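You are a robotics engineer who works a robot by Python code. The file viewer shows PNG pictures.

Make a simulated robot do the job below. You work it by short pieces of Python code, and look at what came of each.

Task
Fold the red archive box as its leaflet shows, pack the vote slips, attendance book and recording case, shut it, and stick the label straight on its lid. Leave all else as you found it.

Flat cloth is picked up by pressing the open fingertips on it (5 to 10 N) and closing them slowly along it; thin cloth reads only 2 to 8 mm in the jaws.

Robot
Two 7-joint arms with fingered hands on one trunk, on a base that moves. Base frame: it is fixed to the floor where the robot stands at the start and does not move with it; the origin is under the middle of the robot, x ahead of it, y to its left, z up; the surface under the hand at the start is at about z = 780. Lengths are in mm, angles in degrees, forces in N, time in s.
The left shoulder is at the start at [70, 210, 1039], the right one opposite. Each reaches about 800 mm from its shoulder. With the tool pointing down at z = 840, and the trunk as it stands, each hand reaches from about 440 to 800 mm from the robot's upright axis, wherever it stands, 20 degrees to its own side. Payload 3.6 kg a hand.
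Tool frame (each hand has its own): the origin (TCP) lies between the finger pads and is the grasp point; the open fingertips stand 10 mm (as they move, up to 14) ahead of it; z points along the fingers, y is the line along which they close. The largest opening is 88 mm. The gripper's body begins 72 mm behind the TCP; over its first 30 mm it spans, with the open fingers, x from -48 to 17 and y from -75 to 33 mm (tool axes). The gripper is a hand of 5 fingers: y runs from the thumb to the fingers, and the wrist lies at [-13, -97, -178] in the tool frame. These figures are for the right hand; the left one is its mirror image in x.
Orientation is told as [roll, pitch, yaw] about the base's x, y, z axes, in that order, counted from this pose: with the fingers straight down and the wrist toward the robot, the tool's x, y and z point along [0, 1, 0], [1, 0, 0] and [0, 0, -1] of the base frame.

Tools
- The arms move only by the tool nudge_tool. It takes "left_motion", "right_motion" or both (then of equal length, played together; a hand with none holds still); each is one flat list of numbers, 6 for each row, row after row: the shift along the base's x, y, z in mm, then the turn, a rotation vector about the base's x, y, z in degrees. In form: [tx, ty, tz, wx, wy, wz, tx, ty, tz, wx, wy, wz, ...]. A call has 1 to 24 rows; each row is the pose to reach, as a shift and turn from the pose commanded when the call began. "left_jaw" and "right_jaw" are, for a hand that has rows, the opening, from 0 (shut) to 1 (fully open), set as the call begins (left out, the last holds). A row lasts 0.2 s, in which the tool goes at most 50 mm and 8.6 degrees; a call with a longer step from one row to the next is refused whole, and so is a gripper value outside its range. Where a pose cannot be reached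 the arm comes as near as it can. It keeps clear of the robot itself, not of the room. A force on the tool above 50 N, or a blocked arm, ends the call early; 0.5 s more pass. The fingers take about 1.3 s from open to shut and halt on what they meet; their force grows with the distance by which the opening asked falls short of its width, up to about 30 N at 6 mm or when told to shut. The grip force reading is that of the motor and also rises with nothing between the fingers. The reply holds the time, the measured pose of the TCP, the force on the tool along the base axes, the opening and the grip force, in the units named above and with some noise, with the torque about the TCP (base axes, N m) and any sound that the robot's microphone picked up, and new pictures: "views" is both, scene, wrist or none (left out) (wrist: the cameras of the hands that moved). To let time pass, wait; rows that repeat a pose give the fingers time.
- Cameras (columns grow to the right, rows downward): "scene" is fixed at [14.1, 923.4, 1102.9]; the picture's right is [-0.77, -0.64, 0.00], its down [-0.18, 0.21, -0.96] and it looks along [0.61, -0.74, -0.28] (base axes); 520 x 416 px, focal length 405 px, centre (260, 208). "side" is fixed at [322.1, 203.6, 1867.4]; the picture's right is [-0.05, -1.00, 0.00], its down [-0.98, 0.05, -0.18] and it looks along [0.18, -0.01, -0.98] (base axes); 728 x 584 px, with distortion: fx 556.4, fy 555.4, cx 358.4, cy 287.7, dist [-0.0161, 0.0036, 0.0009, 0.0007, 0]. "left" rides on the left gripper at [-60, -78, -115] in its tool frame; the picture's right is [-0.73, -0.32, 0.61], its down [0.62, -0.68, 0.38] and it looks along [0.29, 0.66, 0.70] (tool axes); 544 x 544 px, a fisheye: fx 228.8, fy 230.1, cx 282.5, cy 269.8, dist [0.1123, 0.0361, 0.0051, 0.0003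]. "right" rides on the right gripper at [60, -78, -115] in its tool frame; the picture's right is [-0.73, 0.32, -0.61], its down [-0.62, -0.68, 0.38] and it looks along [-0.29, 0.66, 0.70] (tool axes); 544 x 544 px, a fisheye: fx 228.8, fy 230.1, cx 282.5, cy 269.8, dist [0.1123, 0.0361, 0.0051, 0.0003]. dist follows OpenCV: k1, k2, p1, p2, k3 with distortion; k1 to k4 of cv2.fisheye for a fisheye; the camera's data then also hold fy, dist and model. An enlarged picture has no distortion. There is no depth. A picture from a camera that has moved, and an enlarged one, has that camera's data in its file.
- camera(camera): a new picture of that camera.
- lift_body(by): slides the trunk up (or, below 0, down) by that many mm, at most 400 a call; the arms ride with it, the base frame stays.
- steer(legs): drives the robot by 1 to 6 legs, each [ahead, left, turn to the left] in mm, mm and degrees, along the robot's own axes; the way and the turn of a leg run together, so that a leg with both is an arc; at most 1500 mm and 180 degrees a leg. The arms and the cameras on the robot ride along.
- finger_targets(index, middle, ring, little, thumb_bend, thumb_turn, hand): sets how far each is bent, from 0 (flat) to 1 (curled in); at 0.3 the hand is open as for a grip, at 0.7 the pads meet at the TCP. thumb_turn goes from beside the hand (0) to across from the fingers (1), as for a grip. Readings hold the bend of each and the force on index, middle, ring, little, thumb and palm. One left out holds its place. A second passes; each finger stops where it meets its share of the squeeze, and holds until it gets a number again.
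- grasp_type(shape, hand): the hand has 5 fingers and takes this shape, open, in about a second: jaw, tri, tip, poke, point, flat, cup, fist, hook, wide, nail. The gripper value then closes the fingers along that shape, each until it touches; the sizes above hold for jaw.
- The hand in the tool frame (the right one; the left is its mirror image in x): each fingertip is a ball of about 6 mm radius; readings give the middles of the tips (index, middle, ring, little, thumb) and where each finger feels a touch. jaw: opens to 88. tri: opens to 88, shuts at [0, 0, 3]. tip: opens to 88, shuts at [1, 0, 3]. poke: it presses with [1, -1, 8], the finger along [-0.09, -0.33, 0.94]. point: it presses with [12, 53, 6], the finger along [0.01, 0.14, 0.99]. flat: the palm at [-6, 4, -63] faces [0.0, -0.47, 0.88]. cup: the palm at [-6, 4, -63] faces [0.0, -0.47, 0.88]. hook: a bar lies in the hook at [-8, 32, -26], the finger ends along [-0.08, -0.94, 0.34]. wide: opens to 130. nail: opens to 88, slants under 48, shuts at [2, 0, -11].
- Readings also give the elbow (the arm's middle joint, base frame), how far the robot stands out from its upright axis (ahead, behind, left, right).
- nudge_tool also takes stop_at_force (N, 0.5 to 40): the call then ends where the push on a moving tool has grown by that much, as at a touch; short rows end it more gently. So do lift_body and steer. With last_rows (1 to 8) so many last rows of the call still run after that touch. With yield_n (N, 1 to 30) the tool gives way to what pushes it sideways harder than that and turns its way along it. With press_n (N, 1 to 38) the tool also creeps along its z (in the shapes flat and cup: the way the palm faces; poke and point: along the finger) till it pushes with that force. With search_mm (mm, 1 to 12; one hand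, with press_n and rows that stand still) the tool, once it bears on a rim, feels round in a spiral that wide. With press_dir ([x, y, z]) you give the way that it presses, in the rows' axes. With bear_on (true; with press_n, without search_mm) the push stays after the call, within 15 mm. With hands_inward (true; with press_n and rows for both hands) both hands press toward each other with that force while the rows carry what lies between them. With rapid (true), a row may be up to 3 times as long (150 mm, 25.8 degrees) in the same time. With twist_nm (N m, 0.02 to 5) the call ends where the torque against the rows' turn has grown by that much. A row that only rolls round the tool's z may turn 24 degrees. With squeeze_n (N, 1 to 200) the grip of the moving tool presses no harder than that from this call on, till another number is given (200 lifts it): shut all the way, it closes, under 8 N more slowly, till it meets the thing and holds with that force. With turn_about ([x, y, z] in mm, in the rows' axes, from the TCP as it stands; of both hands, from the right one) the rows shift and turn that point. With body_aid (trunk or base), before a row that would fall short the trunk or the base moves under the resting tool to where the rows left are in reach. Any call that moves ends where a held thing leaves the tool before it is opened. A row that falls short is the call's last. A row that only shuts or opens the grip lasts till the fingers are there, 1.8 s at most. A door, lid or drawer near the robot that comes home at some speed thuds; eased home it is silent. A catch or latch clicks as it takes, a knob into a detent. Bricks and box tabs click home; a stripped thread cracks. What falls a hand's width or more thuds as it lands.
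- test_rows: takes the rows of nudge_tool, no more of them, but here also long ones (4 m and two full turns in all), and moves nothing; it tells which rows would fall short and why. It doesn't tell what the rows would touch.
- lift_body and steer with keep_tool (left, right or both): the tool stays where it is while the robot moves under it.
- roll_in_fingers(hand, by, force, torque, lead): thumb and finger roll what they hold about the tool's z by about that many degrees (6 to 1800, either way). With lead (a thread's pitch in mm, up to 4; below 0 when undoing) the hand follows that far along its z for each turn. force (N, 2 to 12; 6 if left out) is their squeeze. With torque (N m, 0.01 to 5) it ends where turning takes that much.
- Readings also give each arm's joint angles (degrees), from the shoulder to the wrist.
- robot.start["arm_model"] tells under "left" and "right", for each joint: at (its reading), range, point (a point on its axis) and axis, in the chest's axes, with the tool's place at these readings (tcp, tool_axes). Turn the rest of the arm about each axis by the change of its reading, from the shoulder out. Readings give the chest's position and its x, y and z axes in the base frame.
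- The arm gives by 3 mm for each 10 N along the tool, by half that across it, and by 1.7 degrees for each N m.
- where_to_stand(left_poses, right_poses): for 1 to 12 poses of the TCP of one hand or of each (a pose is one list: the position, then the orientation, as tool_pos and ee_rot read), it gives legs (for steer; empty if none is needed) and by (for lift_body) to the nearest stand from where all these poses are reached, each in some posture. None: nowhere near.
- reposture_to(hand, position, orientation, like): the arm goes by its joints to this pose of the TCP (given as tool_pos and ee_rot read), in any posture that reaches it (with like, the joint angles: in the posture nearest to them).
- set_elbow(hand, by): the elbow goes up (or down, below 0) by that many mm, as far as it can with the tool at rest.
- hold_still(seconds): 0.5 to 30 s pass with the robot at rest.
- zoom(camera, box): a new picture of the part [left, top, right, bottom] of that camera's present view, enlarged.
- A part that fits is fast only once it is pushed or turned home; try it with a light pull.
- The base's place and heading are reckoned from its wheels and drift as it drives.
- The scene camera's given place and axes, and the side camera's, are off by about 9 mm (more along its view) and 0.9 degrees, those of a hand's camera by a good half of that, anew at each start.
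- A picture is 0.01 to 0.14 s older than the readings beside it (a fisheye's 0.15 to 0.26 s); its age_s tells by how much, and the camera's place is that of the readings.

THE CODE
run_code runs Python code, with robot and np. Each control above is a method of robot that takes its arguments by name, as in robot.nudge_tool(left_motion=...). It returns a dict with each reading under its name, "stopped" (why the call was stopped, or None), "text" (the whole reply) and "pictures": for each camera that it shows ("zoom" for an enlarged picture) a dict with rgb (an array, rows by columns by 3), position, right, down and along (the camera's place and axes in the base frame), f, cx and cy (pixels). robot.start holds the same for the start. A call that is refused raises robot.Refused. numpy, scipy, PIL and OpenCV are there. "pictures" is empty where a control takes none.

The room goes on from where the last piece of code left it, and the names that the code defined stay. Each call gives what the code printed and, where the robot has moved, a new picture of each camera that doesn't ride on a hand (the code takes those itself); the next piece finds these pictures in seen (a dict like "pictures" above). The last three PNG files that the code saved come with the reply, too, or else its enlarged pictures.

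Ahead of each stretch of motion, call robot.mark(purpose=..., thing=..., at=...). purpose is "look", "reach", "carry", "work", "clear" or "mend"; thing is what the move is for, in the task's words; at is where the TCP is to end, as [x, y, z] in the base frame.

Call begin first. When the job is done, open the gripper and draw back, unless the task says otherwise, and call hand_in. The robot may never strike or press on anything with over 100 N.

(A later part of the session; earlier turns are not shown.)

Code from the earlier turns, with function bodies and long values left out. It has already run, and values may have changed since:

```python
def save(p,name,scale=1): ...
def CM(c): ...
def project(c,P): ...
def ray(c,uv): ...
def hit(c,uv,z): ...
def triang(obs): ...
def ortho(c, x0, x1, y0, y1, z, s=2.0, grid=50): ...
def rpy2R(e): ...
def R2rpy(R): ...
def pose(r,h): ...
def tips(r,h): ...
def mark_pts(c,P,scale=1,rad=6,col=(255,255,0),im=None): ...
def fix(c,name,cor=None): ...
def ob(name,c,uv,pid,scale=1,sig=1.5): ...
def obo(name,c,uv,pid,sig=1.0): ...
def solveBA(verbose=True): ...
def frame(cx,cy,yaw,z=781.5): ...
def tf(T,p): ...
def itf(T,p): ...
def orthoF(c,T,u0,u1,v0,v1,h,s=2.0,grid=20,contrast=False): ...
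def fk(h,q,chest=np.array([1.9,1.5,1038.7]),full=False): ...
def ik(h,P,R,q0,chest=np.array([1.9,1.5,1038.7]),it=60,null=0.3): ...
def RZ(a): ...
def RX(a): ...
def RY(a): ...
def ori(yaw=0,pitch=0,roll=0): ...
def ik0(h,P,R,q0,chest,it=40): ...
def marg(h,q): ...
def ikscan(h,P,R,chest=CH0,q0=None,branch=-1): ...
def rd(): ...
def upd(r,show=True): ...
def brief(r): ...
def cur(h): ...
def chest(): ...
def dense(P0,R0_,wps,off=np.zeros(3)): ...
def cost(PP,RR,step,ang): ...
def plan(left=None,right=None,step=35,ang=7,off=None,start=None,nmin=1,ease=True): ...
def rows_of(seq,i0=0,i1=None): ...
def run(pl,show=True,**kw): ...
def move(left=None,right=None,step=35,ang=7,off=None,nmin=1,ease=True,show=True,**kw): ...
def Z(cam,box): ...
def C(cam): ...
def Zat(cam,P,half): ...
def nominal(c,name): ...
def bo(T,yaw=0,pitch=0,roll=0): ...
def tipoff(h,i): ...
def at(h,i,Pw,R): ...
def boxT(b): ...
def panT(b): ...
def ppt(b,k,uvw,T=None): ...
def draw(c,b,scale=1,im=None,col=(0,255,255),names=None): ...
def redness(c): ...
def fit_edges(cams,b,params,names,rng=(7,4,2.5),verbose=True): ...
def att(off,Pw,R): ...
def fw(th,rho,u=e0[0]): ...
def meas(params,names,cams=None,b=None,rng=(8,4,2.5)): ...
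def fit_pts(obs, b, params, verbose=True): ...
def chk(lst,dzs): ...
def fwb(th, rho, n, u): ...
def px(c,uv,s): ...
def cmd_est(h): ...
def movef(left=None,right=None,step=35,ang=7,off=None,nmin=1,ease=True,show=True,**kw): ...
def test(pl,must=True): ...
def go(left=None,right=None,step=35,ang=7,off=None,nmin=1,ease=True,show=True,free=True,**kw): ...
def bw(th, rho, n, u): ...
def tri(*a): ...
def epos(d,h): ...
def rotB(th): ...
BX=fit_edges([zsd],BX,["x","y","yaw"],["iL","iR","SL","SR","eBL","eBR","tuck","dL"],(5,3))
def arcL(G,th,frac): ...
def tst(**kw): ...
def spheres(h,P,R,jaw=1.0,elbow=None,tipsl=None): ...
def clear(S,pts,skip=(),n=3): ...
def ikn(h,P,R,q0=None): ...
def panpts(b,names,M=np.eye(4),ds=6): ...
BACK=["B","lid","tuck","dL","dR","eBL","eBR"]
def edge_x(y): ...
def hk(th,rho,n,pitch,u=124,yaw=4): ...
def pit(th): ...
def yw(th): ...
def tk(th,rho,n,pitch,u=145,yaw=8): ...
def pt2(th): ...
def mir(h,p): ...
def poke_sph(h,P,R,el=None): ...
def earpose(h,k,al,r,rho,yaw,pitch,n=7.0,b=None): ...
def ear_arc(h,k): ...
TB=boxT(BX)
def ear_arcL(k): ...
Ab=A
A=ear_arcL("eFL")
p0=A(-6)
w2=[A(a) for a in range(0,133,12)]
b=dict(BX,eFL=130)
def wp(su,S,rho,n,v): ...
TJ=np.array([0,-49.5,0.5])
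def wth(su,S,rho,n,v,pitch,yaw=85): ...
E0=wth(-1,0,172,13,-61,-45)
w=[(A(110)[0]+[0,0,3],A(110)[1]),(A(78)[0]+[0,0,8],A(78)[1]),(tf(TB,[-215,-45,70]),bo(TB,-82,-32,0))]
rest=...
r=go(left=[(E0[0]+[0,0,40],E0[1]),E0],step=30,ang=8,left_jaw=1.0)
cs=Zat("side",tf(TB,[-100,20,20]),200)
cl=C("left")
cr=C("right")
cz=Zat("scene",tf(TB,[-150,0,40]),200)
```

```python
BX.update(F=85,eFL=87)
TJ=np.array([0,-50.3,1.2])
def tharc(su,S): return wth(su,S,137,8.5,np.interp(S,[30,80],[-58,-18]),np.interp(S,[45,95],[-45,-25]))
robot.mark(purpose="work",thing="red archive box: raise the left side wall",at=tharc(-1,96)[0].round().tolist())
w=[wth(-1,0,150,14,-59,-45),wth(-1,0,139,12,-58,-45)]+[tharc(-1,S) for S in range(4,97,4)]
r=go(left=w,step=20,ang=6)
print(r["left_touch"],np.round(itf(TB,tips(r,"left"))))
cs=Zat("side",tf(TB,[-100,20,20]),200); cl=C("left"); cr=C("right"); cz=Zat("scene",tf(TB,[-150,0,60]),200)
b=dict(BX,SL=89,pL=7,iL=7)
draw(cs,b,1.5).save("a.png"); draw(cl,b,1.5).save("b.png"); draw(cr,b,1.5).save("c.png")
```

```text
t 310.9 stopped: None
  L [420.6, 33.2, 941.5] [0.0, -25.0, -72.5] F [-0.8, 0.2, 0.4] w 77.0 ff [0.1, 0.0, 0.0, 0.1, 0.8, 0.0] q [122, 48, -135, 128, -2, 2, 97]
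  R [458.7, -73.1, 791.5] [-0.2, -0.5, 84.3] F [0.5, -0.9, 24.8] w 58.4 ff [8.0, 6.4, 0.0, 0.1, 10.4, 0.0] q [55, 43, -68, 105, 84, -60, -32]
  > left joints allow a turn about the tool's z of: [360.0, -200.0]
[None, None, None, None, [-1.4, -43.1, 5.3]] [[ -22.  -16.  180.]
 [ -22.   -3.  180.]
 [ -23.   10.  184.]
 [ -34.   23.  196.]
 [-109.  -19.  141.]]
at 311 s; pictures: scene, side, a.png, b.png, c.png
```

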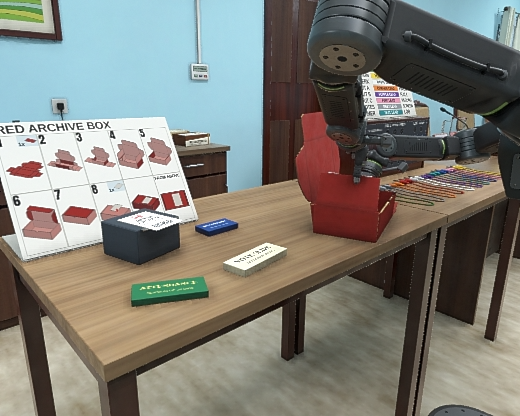

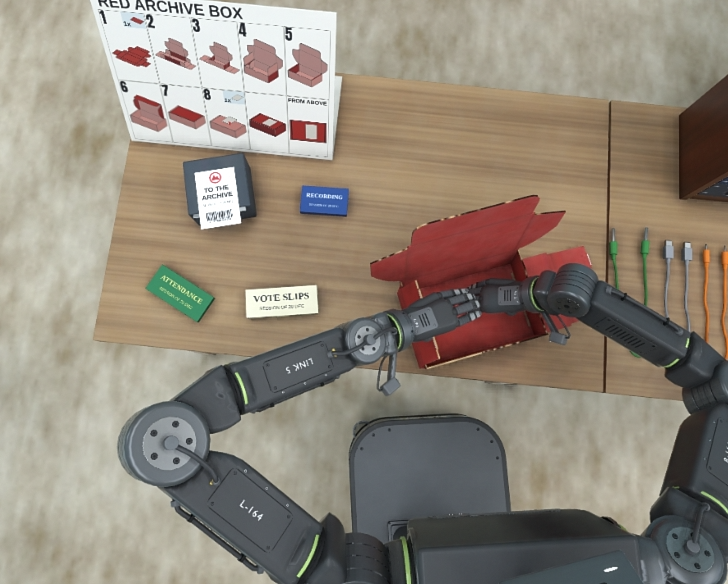

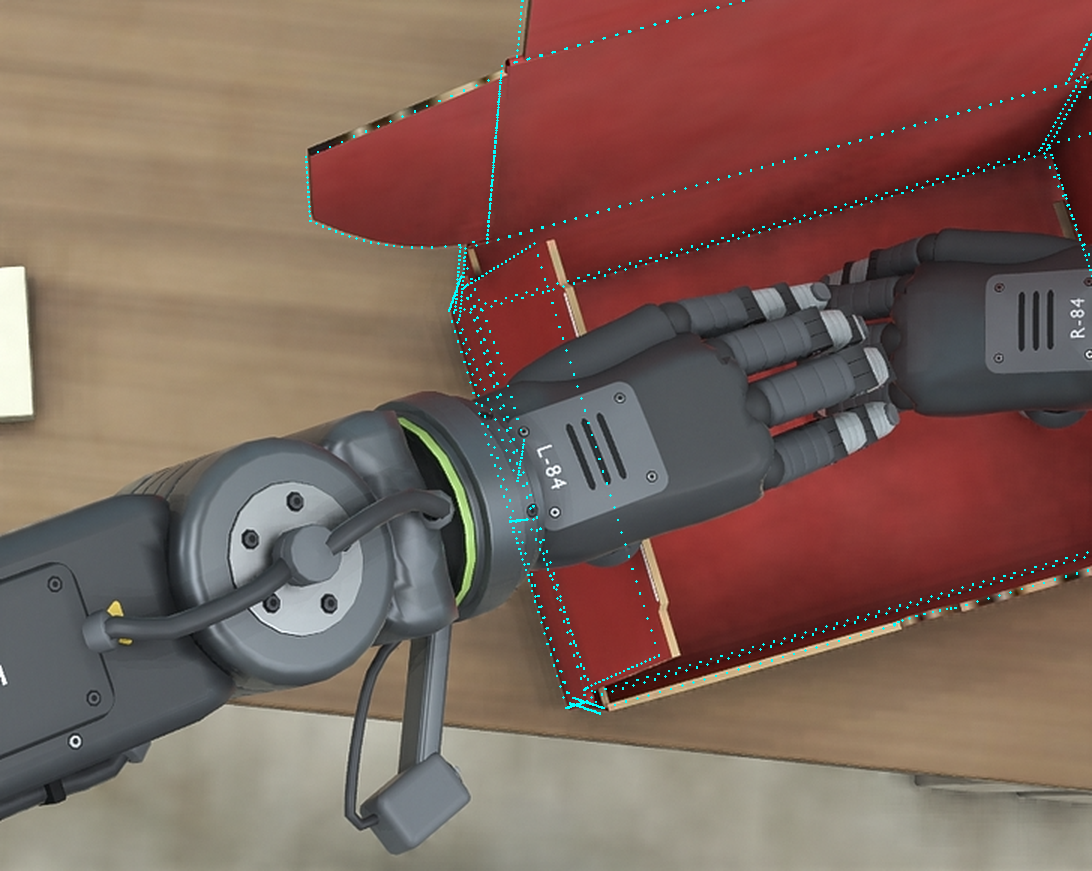

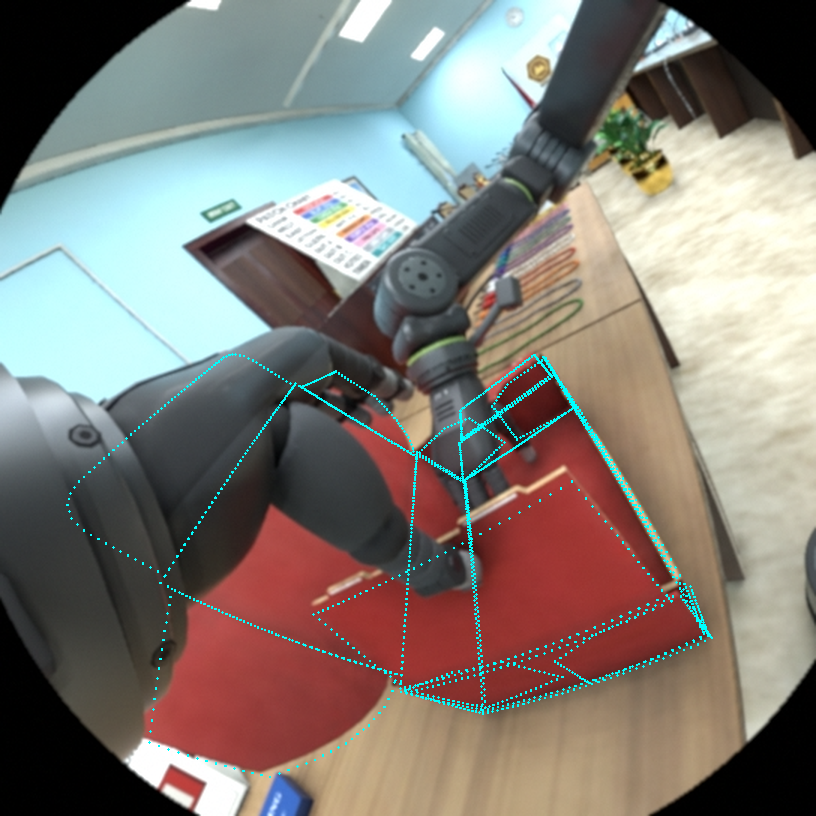

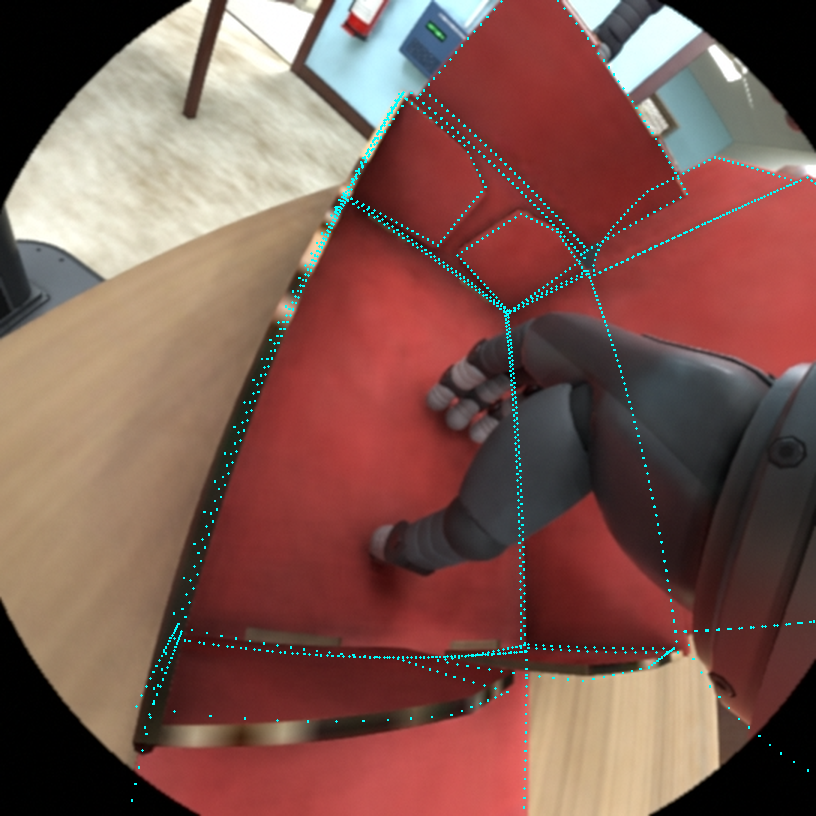

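```python
def FT(h,jw): return mir(h,[-2,6+44*jw,3])
def fp(su,u,v,hh,pitch,jw=0.62,yaw=88): return att(FT("left" if su<0 else "right",jw),tf(TB,[su*u,v,hh]),bo(TB,su*yaw,pitch,0))
robot.mark(purpose="reach",thing="red archive box: left inner side panel",at=fp(-1,222,-10,148,-42)[0].round().tolist())
w=[wth(-1,S,137,8.5,-18,np.interp(S,[45,95],[-45,-25])) for S in (88,78,68,58)]+[fp(-1,185,-12,166,-42),fp(-1,222,-10,148,-42)]
r=go(left=w,step=32,ang=7,left_jaw=0.62)
print(r["left_fingertips"],np.round(itf(TB,tips(r,"left"))))
cs=Zat("side",tf(TB,[-100,20,20]),200); cl=C("left"); cr=C("right"); cz=Zat("scene",tf(TB,[-150,0,60]),200)
b=dict(BX,SL=60,pL=2,iL=2)
b=fit_edges([cl,cz,cr,cs],b,["SL","pL"],["SL","iL"],rng=(14,8,4,2.5))
draw(cz,b,1.5).save("a.png"); draw(cl,b,1.5).save("b.png"); draw(cs,b,1.5).save("c.png")
```

```text
t 313.6 stopped: None
  L [384.1, 211.9, 906.8] [-0.2, -41.8, -74.9] F [-0.3, 0.9, -0.2] w 53.5 ff [0.0, 0.0, 0.1, 0.1, 0.0, 0.0] q [99, 89, -122, 119, -6, 43, 72]
  R [458.6, -73.0, 791.5] [-0.2, -0.5, 84.3] F [0.2, -1.5, 23.5] w 58.4 ff [8.6, 6.5, 0.0, 0.0, 9.2, 0.0] q [55, 43, -68, 105, 84, -60, -32]
  > left joints allow a turn about the tool's z of: [210.0, -50.0]
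[[-4.8, 33.2, 2.5], [9.2, 33.7, 3.0], [22.8, 33.3, 0.0], [35.4, 31.9, -8.9], [0.0, -35.0, 2.3]] [[-223.  -16.  147.]
 [-223.   -2.  147.]
 [-226.   12.  149.]
 [-233.   24.  155.]
 [-274.  -13.  102.]]
fit n=298 med=1.03 {'SL': 56.5, 'pL': 3.1}
at 314 s; pictures: scene, side, a.png, b.png, c.png
```

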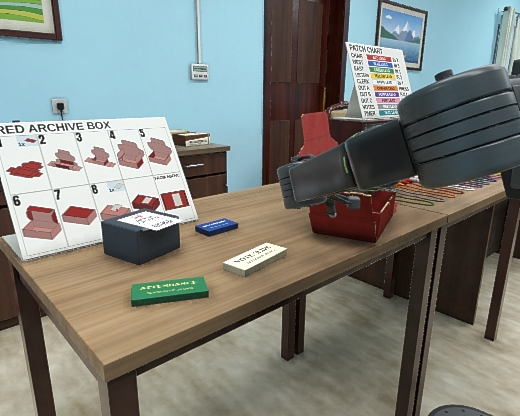

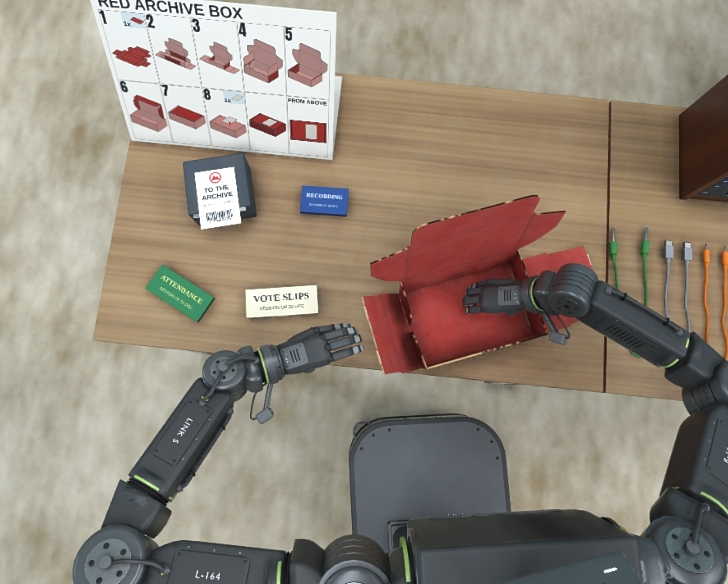

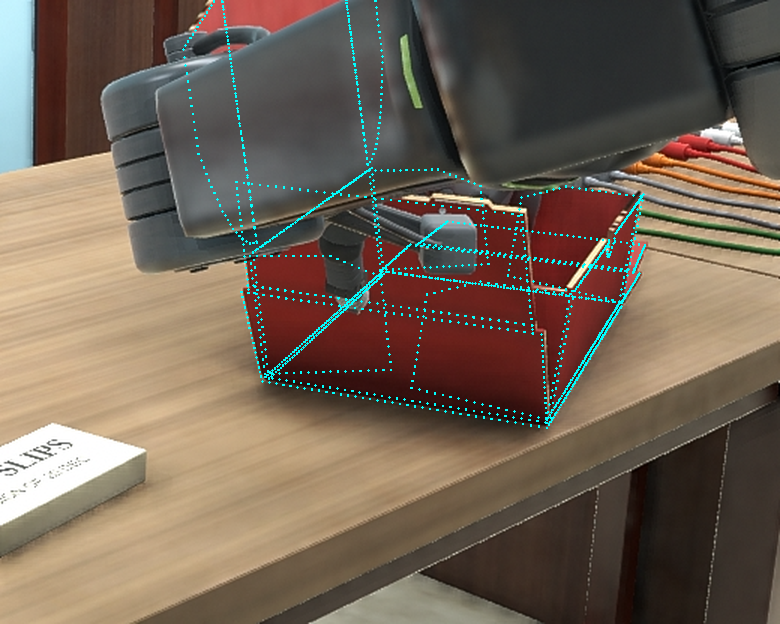

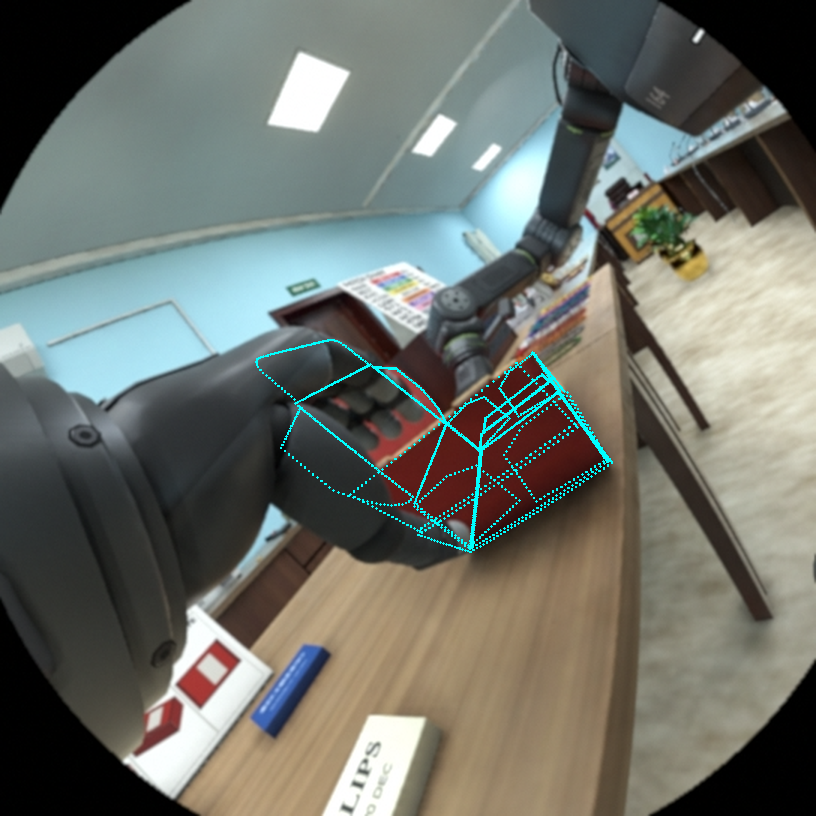

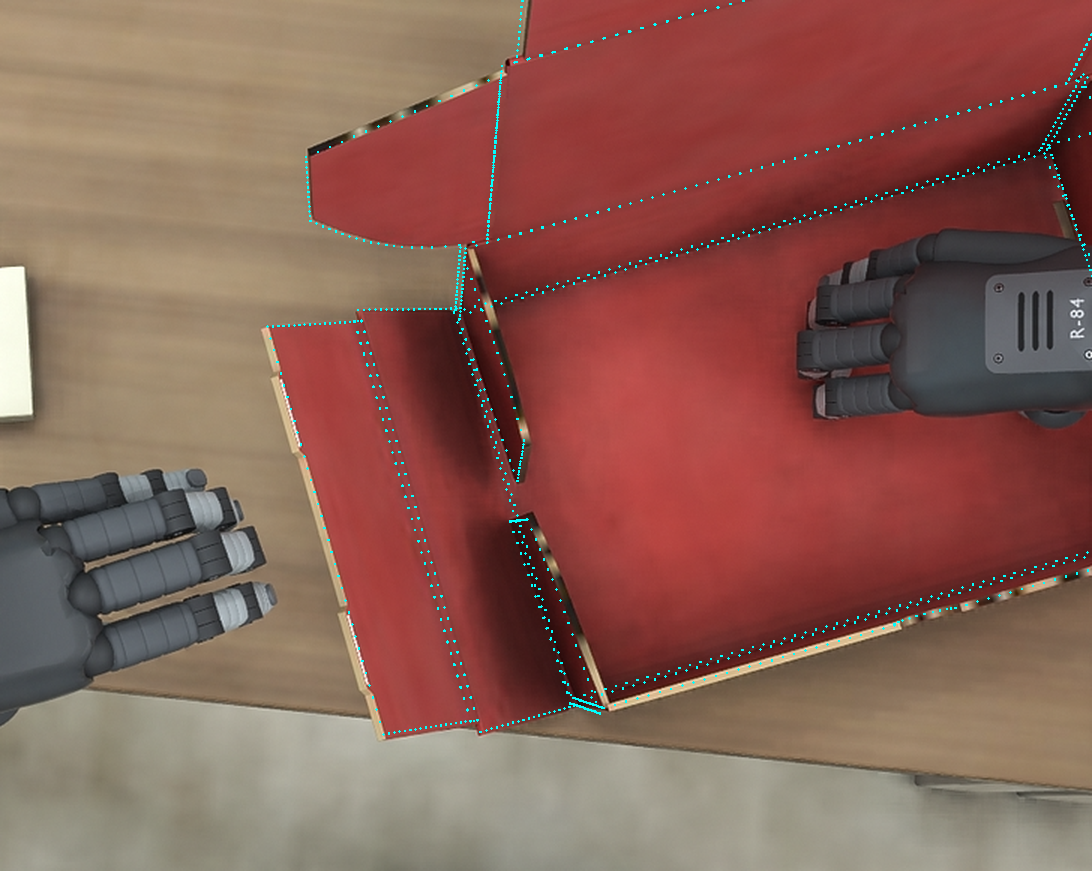

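```python
def ipt(su,S,be,r,n,v,split=0.5):
    s="L" if su<0 else "R"; b=dict(BX); b["S"+s]=S; b["p"+s]=be*split; b["i"+s]=be*(1-split)
    return ppt(b,"i"+s,(su*(197.5+r),v,1.5-n))
def rp(su,S,be,pitch,jw=0.62,r=53,n=8.3,v=-10,yaw=88): return att(FT("left" if su<0 else "right",jw),ipt(su,S,be,r,n,v),bo(TB,su*yaw,pitch,0))
def roll_path(su):
    w=[rp(su,56,5,-44,r=72,n=26),rp(su,56,5,-44,r=54,n=16)]
    w+=[rp(su,S,np.interp(S,[56,90],[5,12]),np.interp(S,[56,90],[-44,-32])) for S in range(60,91,5)]
    w+=[rp(su,90,be,np.interp(be,[12,90],[-32,-22])) for be in range(20,91,10)]
    return w
w=roll_path(-1)
for x in w[-6:]: print(np.round(itf(TB,x[0]+x[1]@FT("left",.62))),np.round(itf(TB,x[0]+x[1]@[0,-35,2.3])))
robot.mark(purpose="work",thing="red archive box: roll the left inner side panel over and down",at=rp(-1,90,180,0,jw=0.1)[0].round().tolist())
r=go(left=w,step=18,ang=6)
print(r["left_fingertips"],r["left_touch"],np.round(itf(TB,tips(r,"left"))))
cs=Zat("side",tf(TB,[-80,0,40]),140); cl=C("left"); cr=C("right"); cz=Zat("scene",tf(TB,[-110,0,60]),140)
b=dict(BX,SL=90,pL=45,iL=45)
draw(cs,b,1.5).save("a.png"); draw(cl,b,1.5).save("b.png"); draw(cr,b,1.5).save("c.png")
```

```text
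[-88. -10. 127.] [-148.  -14.   95.]
[-80. -10. 121.] [-141.  -14.   91.]
[-73. -10. 114.] [-135.  -14.   85.]
[-67. -10. 106.] [-130.  -14.   79.]
[-63. -10.  98.] [-126.  -14.   71.]
[-61. -10.  88.] [-124.  -14.   63.]
t 316.9 stopped: None
  L [415.9, 58.0, 859.2] [0.0, -22.2, -75.5] F [-0.2, 2.7, 3.2] w 54.3 ff [0.1, 2.2, 0.0, 0.1, 1.1, 0.1] q [108, 51, -134, 123, -8, 5, 89]
  R [458.6, -73.0, 791.5] [-0.2, -0.5, 84.3] F [0.4, -1.1, 24.8] w 58.3 ff [8.6, 6.6, 0.0, 0.1, 9.4, 0.0] q [55, 43, -68, 105, 84, -60, -32]
  > left joints allow a turn about the tool's z of: [280.0, -140.0]
[[-4.8, 33.2, 2.5], [9.2, 33.7, 3.0], [22.8, 33.3, 0.0], [35.2, 33.0, -10.2], [0.4, -34.8, 1.2]] [None, [8.1, 33.4, 10.1], None, None, [0.3, -30.2, 4.0]] [[ -61.  -19.   89.]
 [ -60.   -5.   89.]
 [ -62.    9.   92.]
 [ -67.   21.  101.]
 [-124.  -16.   65.]]
at 317 s; pictures: scene, side, a.png, b.png, c.png
```

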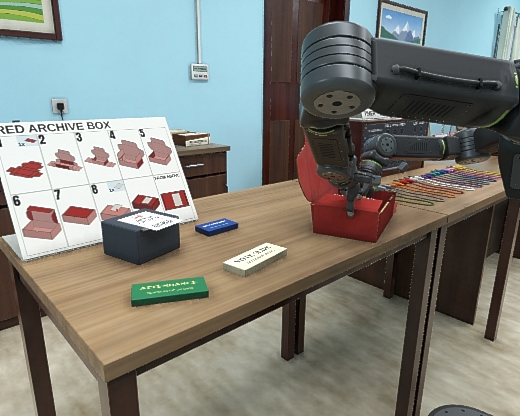

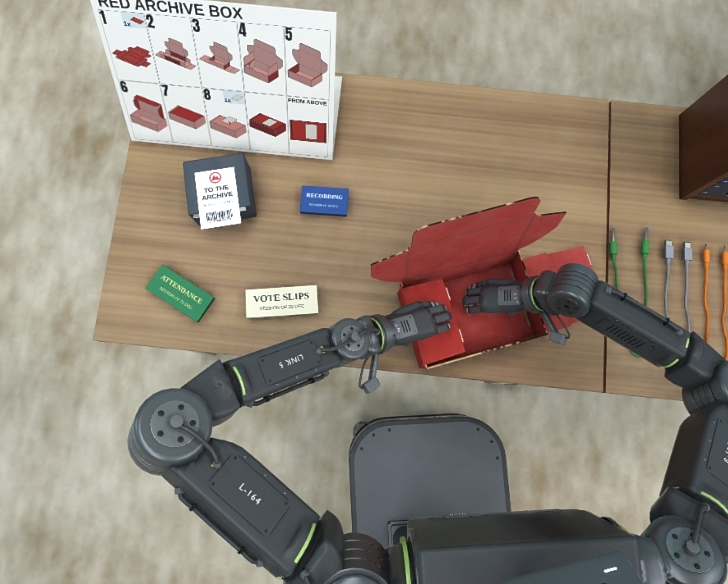

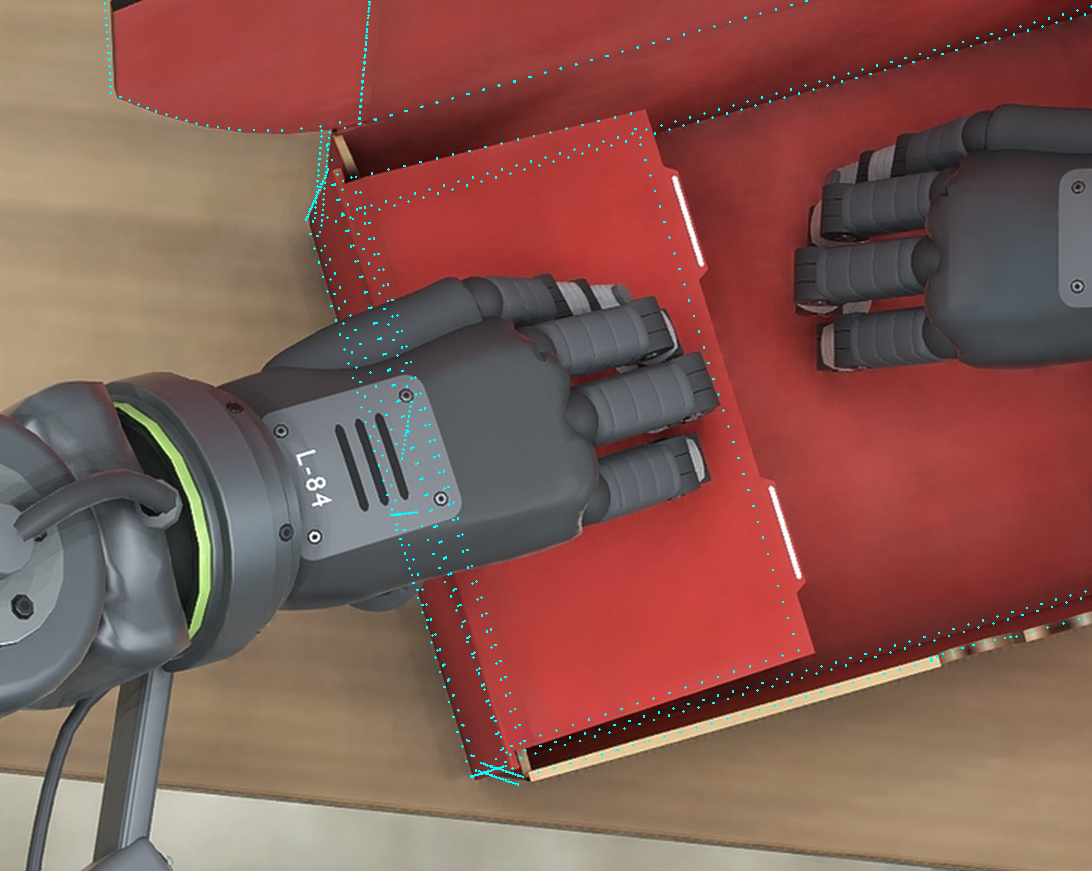

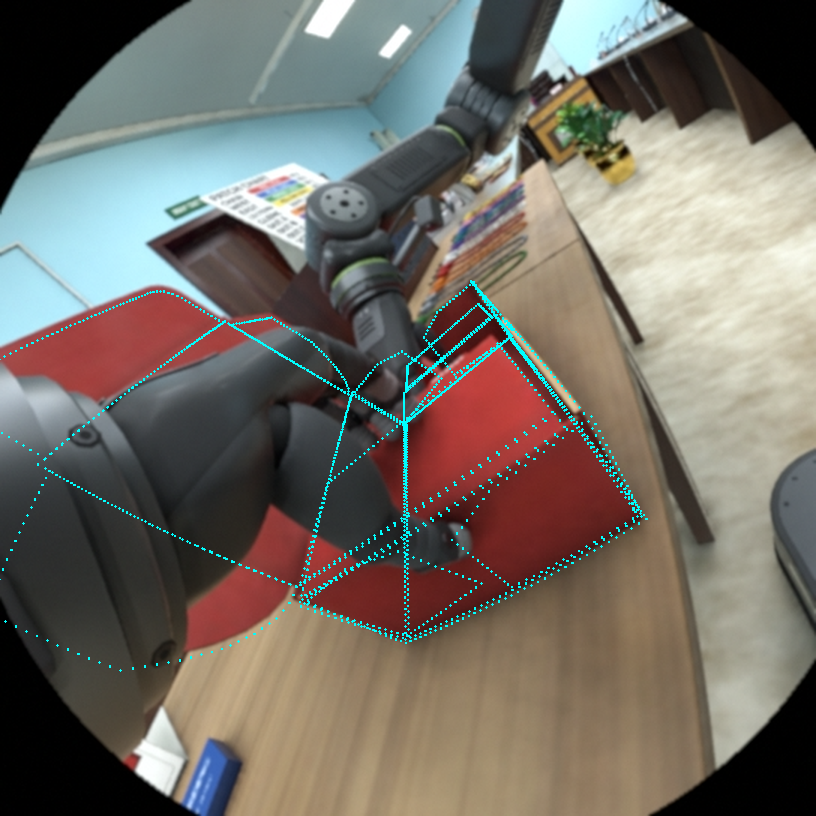

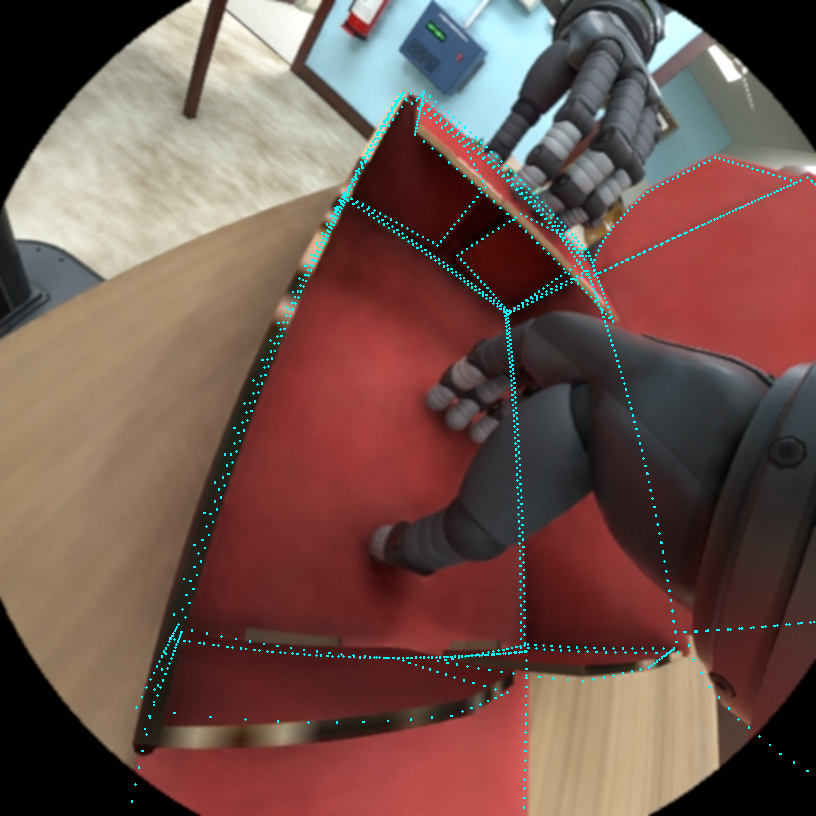

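```python
def pinch_pose(su,be,pitch,r=52,uth=125.3,v=-10,yaw=88):
    Fp=itf(TB,ipt(su,90,be,r,8.3,v)); sep=(uth-abs(Fp[0]))/np.cos(np.radians(pitch)); jw=(sep-13.5)/88
    return rp(su,90,be,pitch,jw,r,v=v,yaw=yaw),jw
for be,p in ((105,-17),(122,-11),(140,-7),(157,-3),(180,0)):
    x,jw=pinch_pose(-1,be,p); print(be,np.round(itf(TB,x[0]),1),round(jw,2))
x1,_=pinch_pose(-1,105,-17); x2,j2=pinch_pose(-1,122,-11)
r=go(left=[x1,x2],step=14,ang=6,left_jaw=round(j2,2),free=False,ease=False)
x3,j3=pinch_pose(-1,140,-7)
r=go(left=[x3],step=10,ang=6,left_jaw=round(j3,2),free=False,ease=False)
x4,j4=pinch_pose(-1,157,-3)
r=go(left=[x4],step=9,ang=6,left_jaw=round(j4,2),free=False,ease=False)
print(r["left_touch"],np.round(itf(TB,tips(r,"left"))))
cs=Zat("side",tf(TB,[-80,0,40]),140); cl=C("left"); cr=Zat("right",tf(TB,[-100,0,35]),90)
b=dict(BX,SL=90,pL=80,iL=77)
draw(cs,b,1.5).save("a.png"); draw(cl,b,1.5).save("b.png"); draw(cr,b,1.5,names=["iL","pL","SL"]).save("c.png")
```

```text
105 [-93.1 -13.1  67.1] 0.61
122 [-94.5 -13.1  55.3] 0.55
140 [-98.5 -12.9  43.2] 0.45
157 [-104.1  -12.7   34.4] 0.31
180 [-113.7  -12.3   27. ] 0.09
t 318.0 stopped: None
  L [418.6, 61.5, 835.2] [-0.3, -11.0, -75.6] F [-1.7, 2.0, 4.5] w 45.3 ff [1.4, 0.9, 0.6, 0.1, 4.4, 0.0] q [117, 38, -145, 121, -5, 3, 94]
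  R [458.6, -73.1, 791.5] [-0.2, -0.5, 84.3] F [1.3, -0.9, 25.6] w 58.3 ff [8.4, 6.3, 0.1, 0.1, 9.9, 0.0] q [55, 43, -68, 105, 84, -60, -32]
  > left joints allow a turn about the tool's z of: [360.0, -140.0]
t 321.1 stopped: None
  L [417.3, 65.4, 823.7] [0.2, -6.9, -75.1] F [-1.3, 3.1, 5.2] w 38.2 ff [1.7, 1.1, 0.3, 0.0, 5.6, 0.1] q [74, 53, -92, 121, -100, 39, 170]
  R [458.6, -73.1, 791.5] [-0.3, -0.3, 84.1] F [0.7, -0.9, 23.5] w 58.3 ff [8.7, 6.3, 0.0, 0.1, 8.9, 0.1] q [56, 43, -69, 105, 84, -60, -33]
  > left joints allow a turn about the tool's z of: [350.0, 0.0]
t 322.4 stopped: None
  L [415.2, 71.0, 815.7] [0.2, -2.8, -75.7] F [-2.0, 9.9, 9.7] w 27.8 ff [4.2, 1.6, 0.1, 0.0, 15.2, 0.0] q [74, 52, -93, 120, -100, 42, 171]
  R [458.6, -72.8, 791.5] [-0.3, -0.4, 84.1] F [0.8, -2.5, 24.2] w 58.3 ff [9.3, 6.3, 0.0, 0.0, 8.2, 0.0] q [55, 43, -69, 105, 84, -60, -33]
  > left joints allow a turn about the tool's z of: [350.0, 0.0]
[[-4.9, 13.4, 4.0], [8.5, 13.3, 3.1], None, None, [0.3, -14.3, 2.5]] [[ -89.  -18.   34.]
 [ -88.   -4.   35.]
 [ -88.   10.   36.]
 [ -88.   24.   48.]
 [-122.  -13.   34.]]
at 322 s; pictures: scene, side, a.png, b.png, c.png
```

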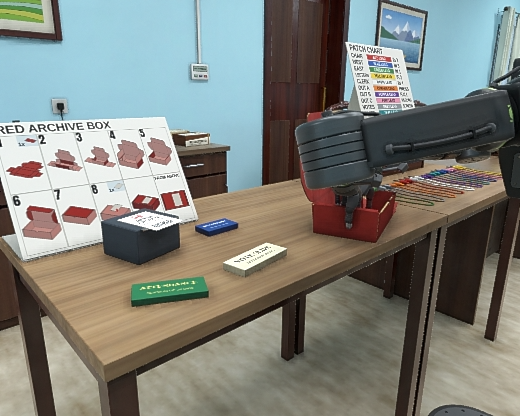

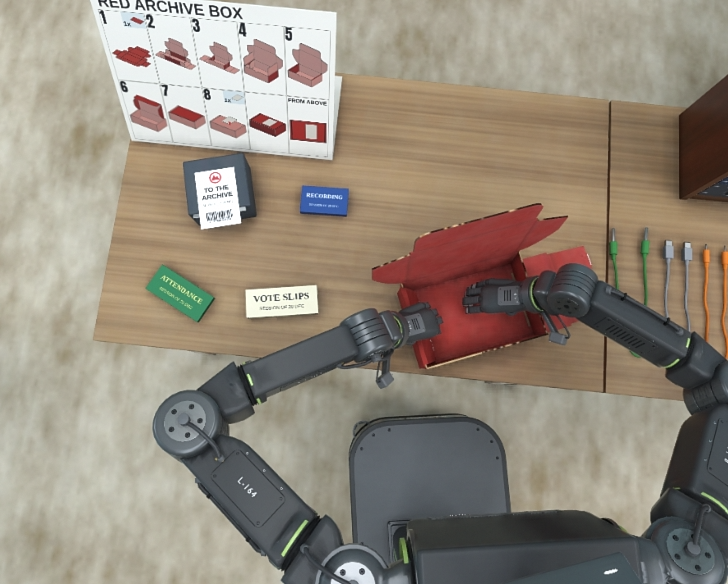

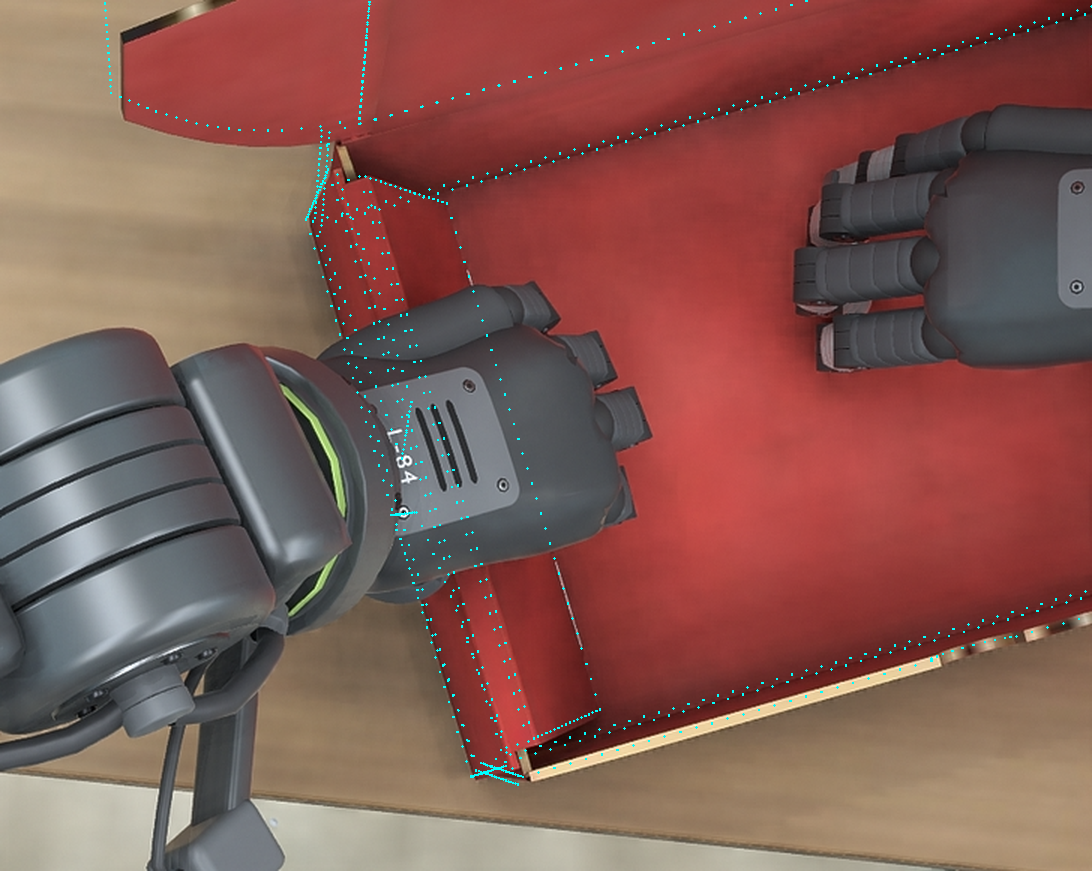

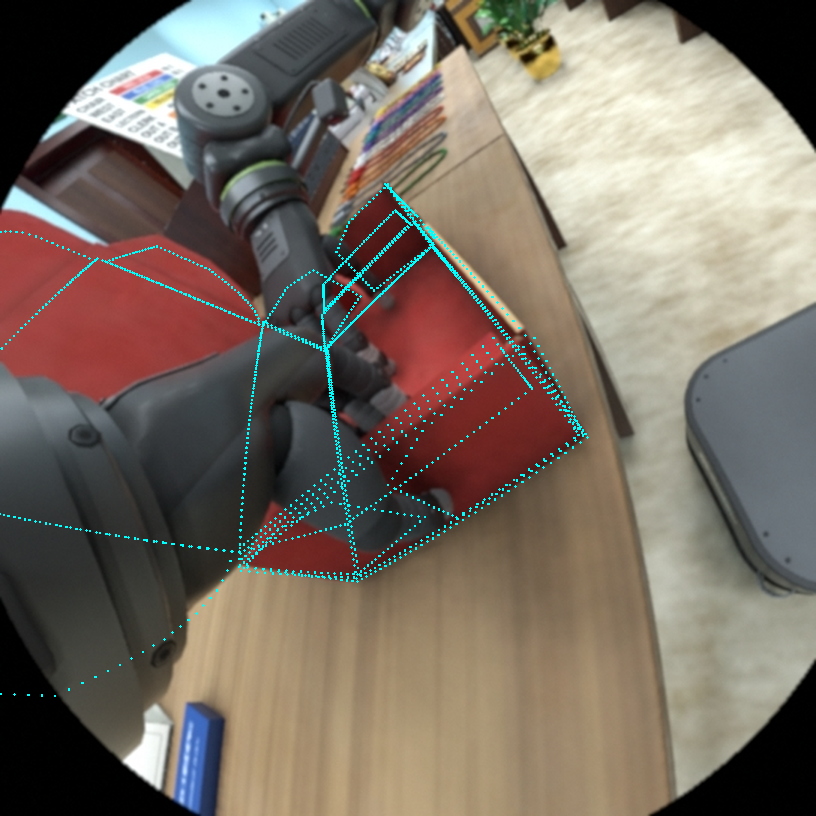

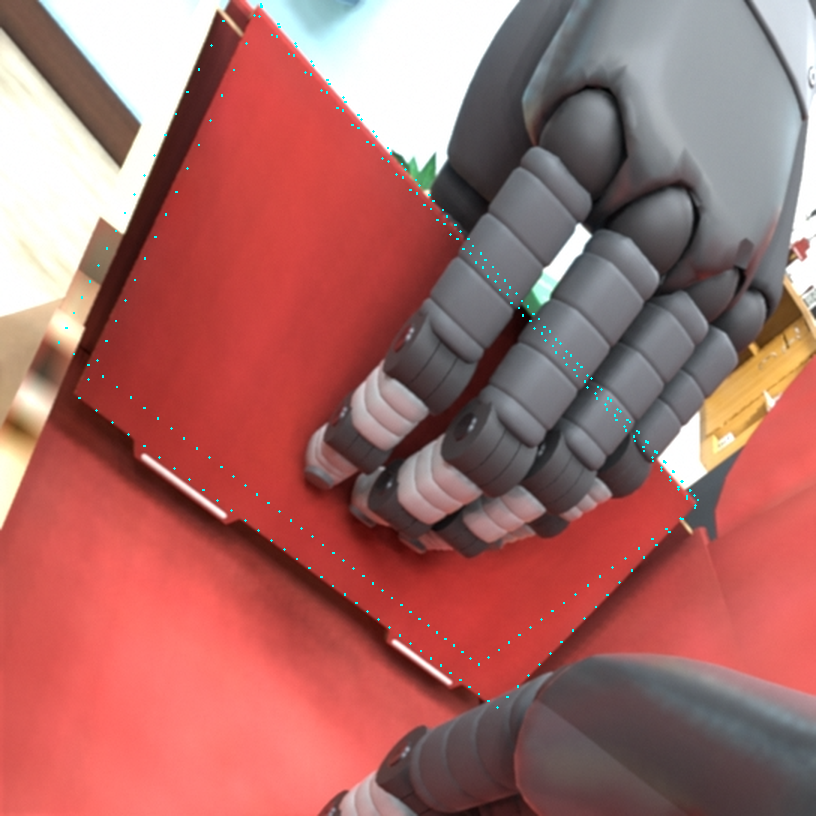

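```python
x5=(tf(TB,[-113.3,-12.3,33]),bo(TB,-88,0,0))
r=go(left=[x5],step=6,ang=6,left_jaw=0,squeeze_n=22,ease=False)
print(r["left_touch"],np.round(itf(TB,tips(r,"left"))))
cs=Zat("side",tf(TB,[-80,0,40]),140); cl=C("left"); cr=Zat("right",tf(TB,[-100,0,35]),90)
b=dict(BX,SL=90,pL=90,iL=90)
draw(cs,b,1.5).save("a.png"); draw(cl,b,1.5).save("b.png"); save(cr,"c.png",1.5)
```

```text
t 323.4 stopped: None
  L [413.8, 78.5, 814.8] [-0.3, -0.3, -75.2] F [0.7, -0.8, 3.2] w 20.3 ff [8.3, 5.2, 2.7, 0.0, 15.3, 0.0] q [75, 52, -93, 120, -100, 45, 172]
  R [457.7, -71.8, 791.4] [-0.2, -0.3, 84.3] F [0.6, 1.8, 24.4] w 58.4 ff [7.5, 6.5, 0.0, 0.1, 9.9, 0.0] q [56, 43, -69, 105, 84, -60, -32]
  > left joints allow a turn about the tool's z of: [340.0, 0.0]
[[-5.5, 10.6, 2.4], [8.9, 11.8, 3.1], [22.6, 12.7, 0.5], None, [0.2, -6.3, 0.1]] [[ -97.  -18.   34.]
 [ -99.   -3.   33.]
 [ -98.   11.   34.]
 [ -99.   24.   46.]
 [-123.  -13.   35.]]
at 323 s; pictures: scene, side, a.png, b.png, c.png
```

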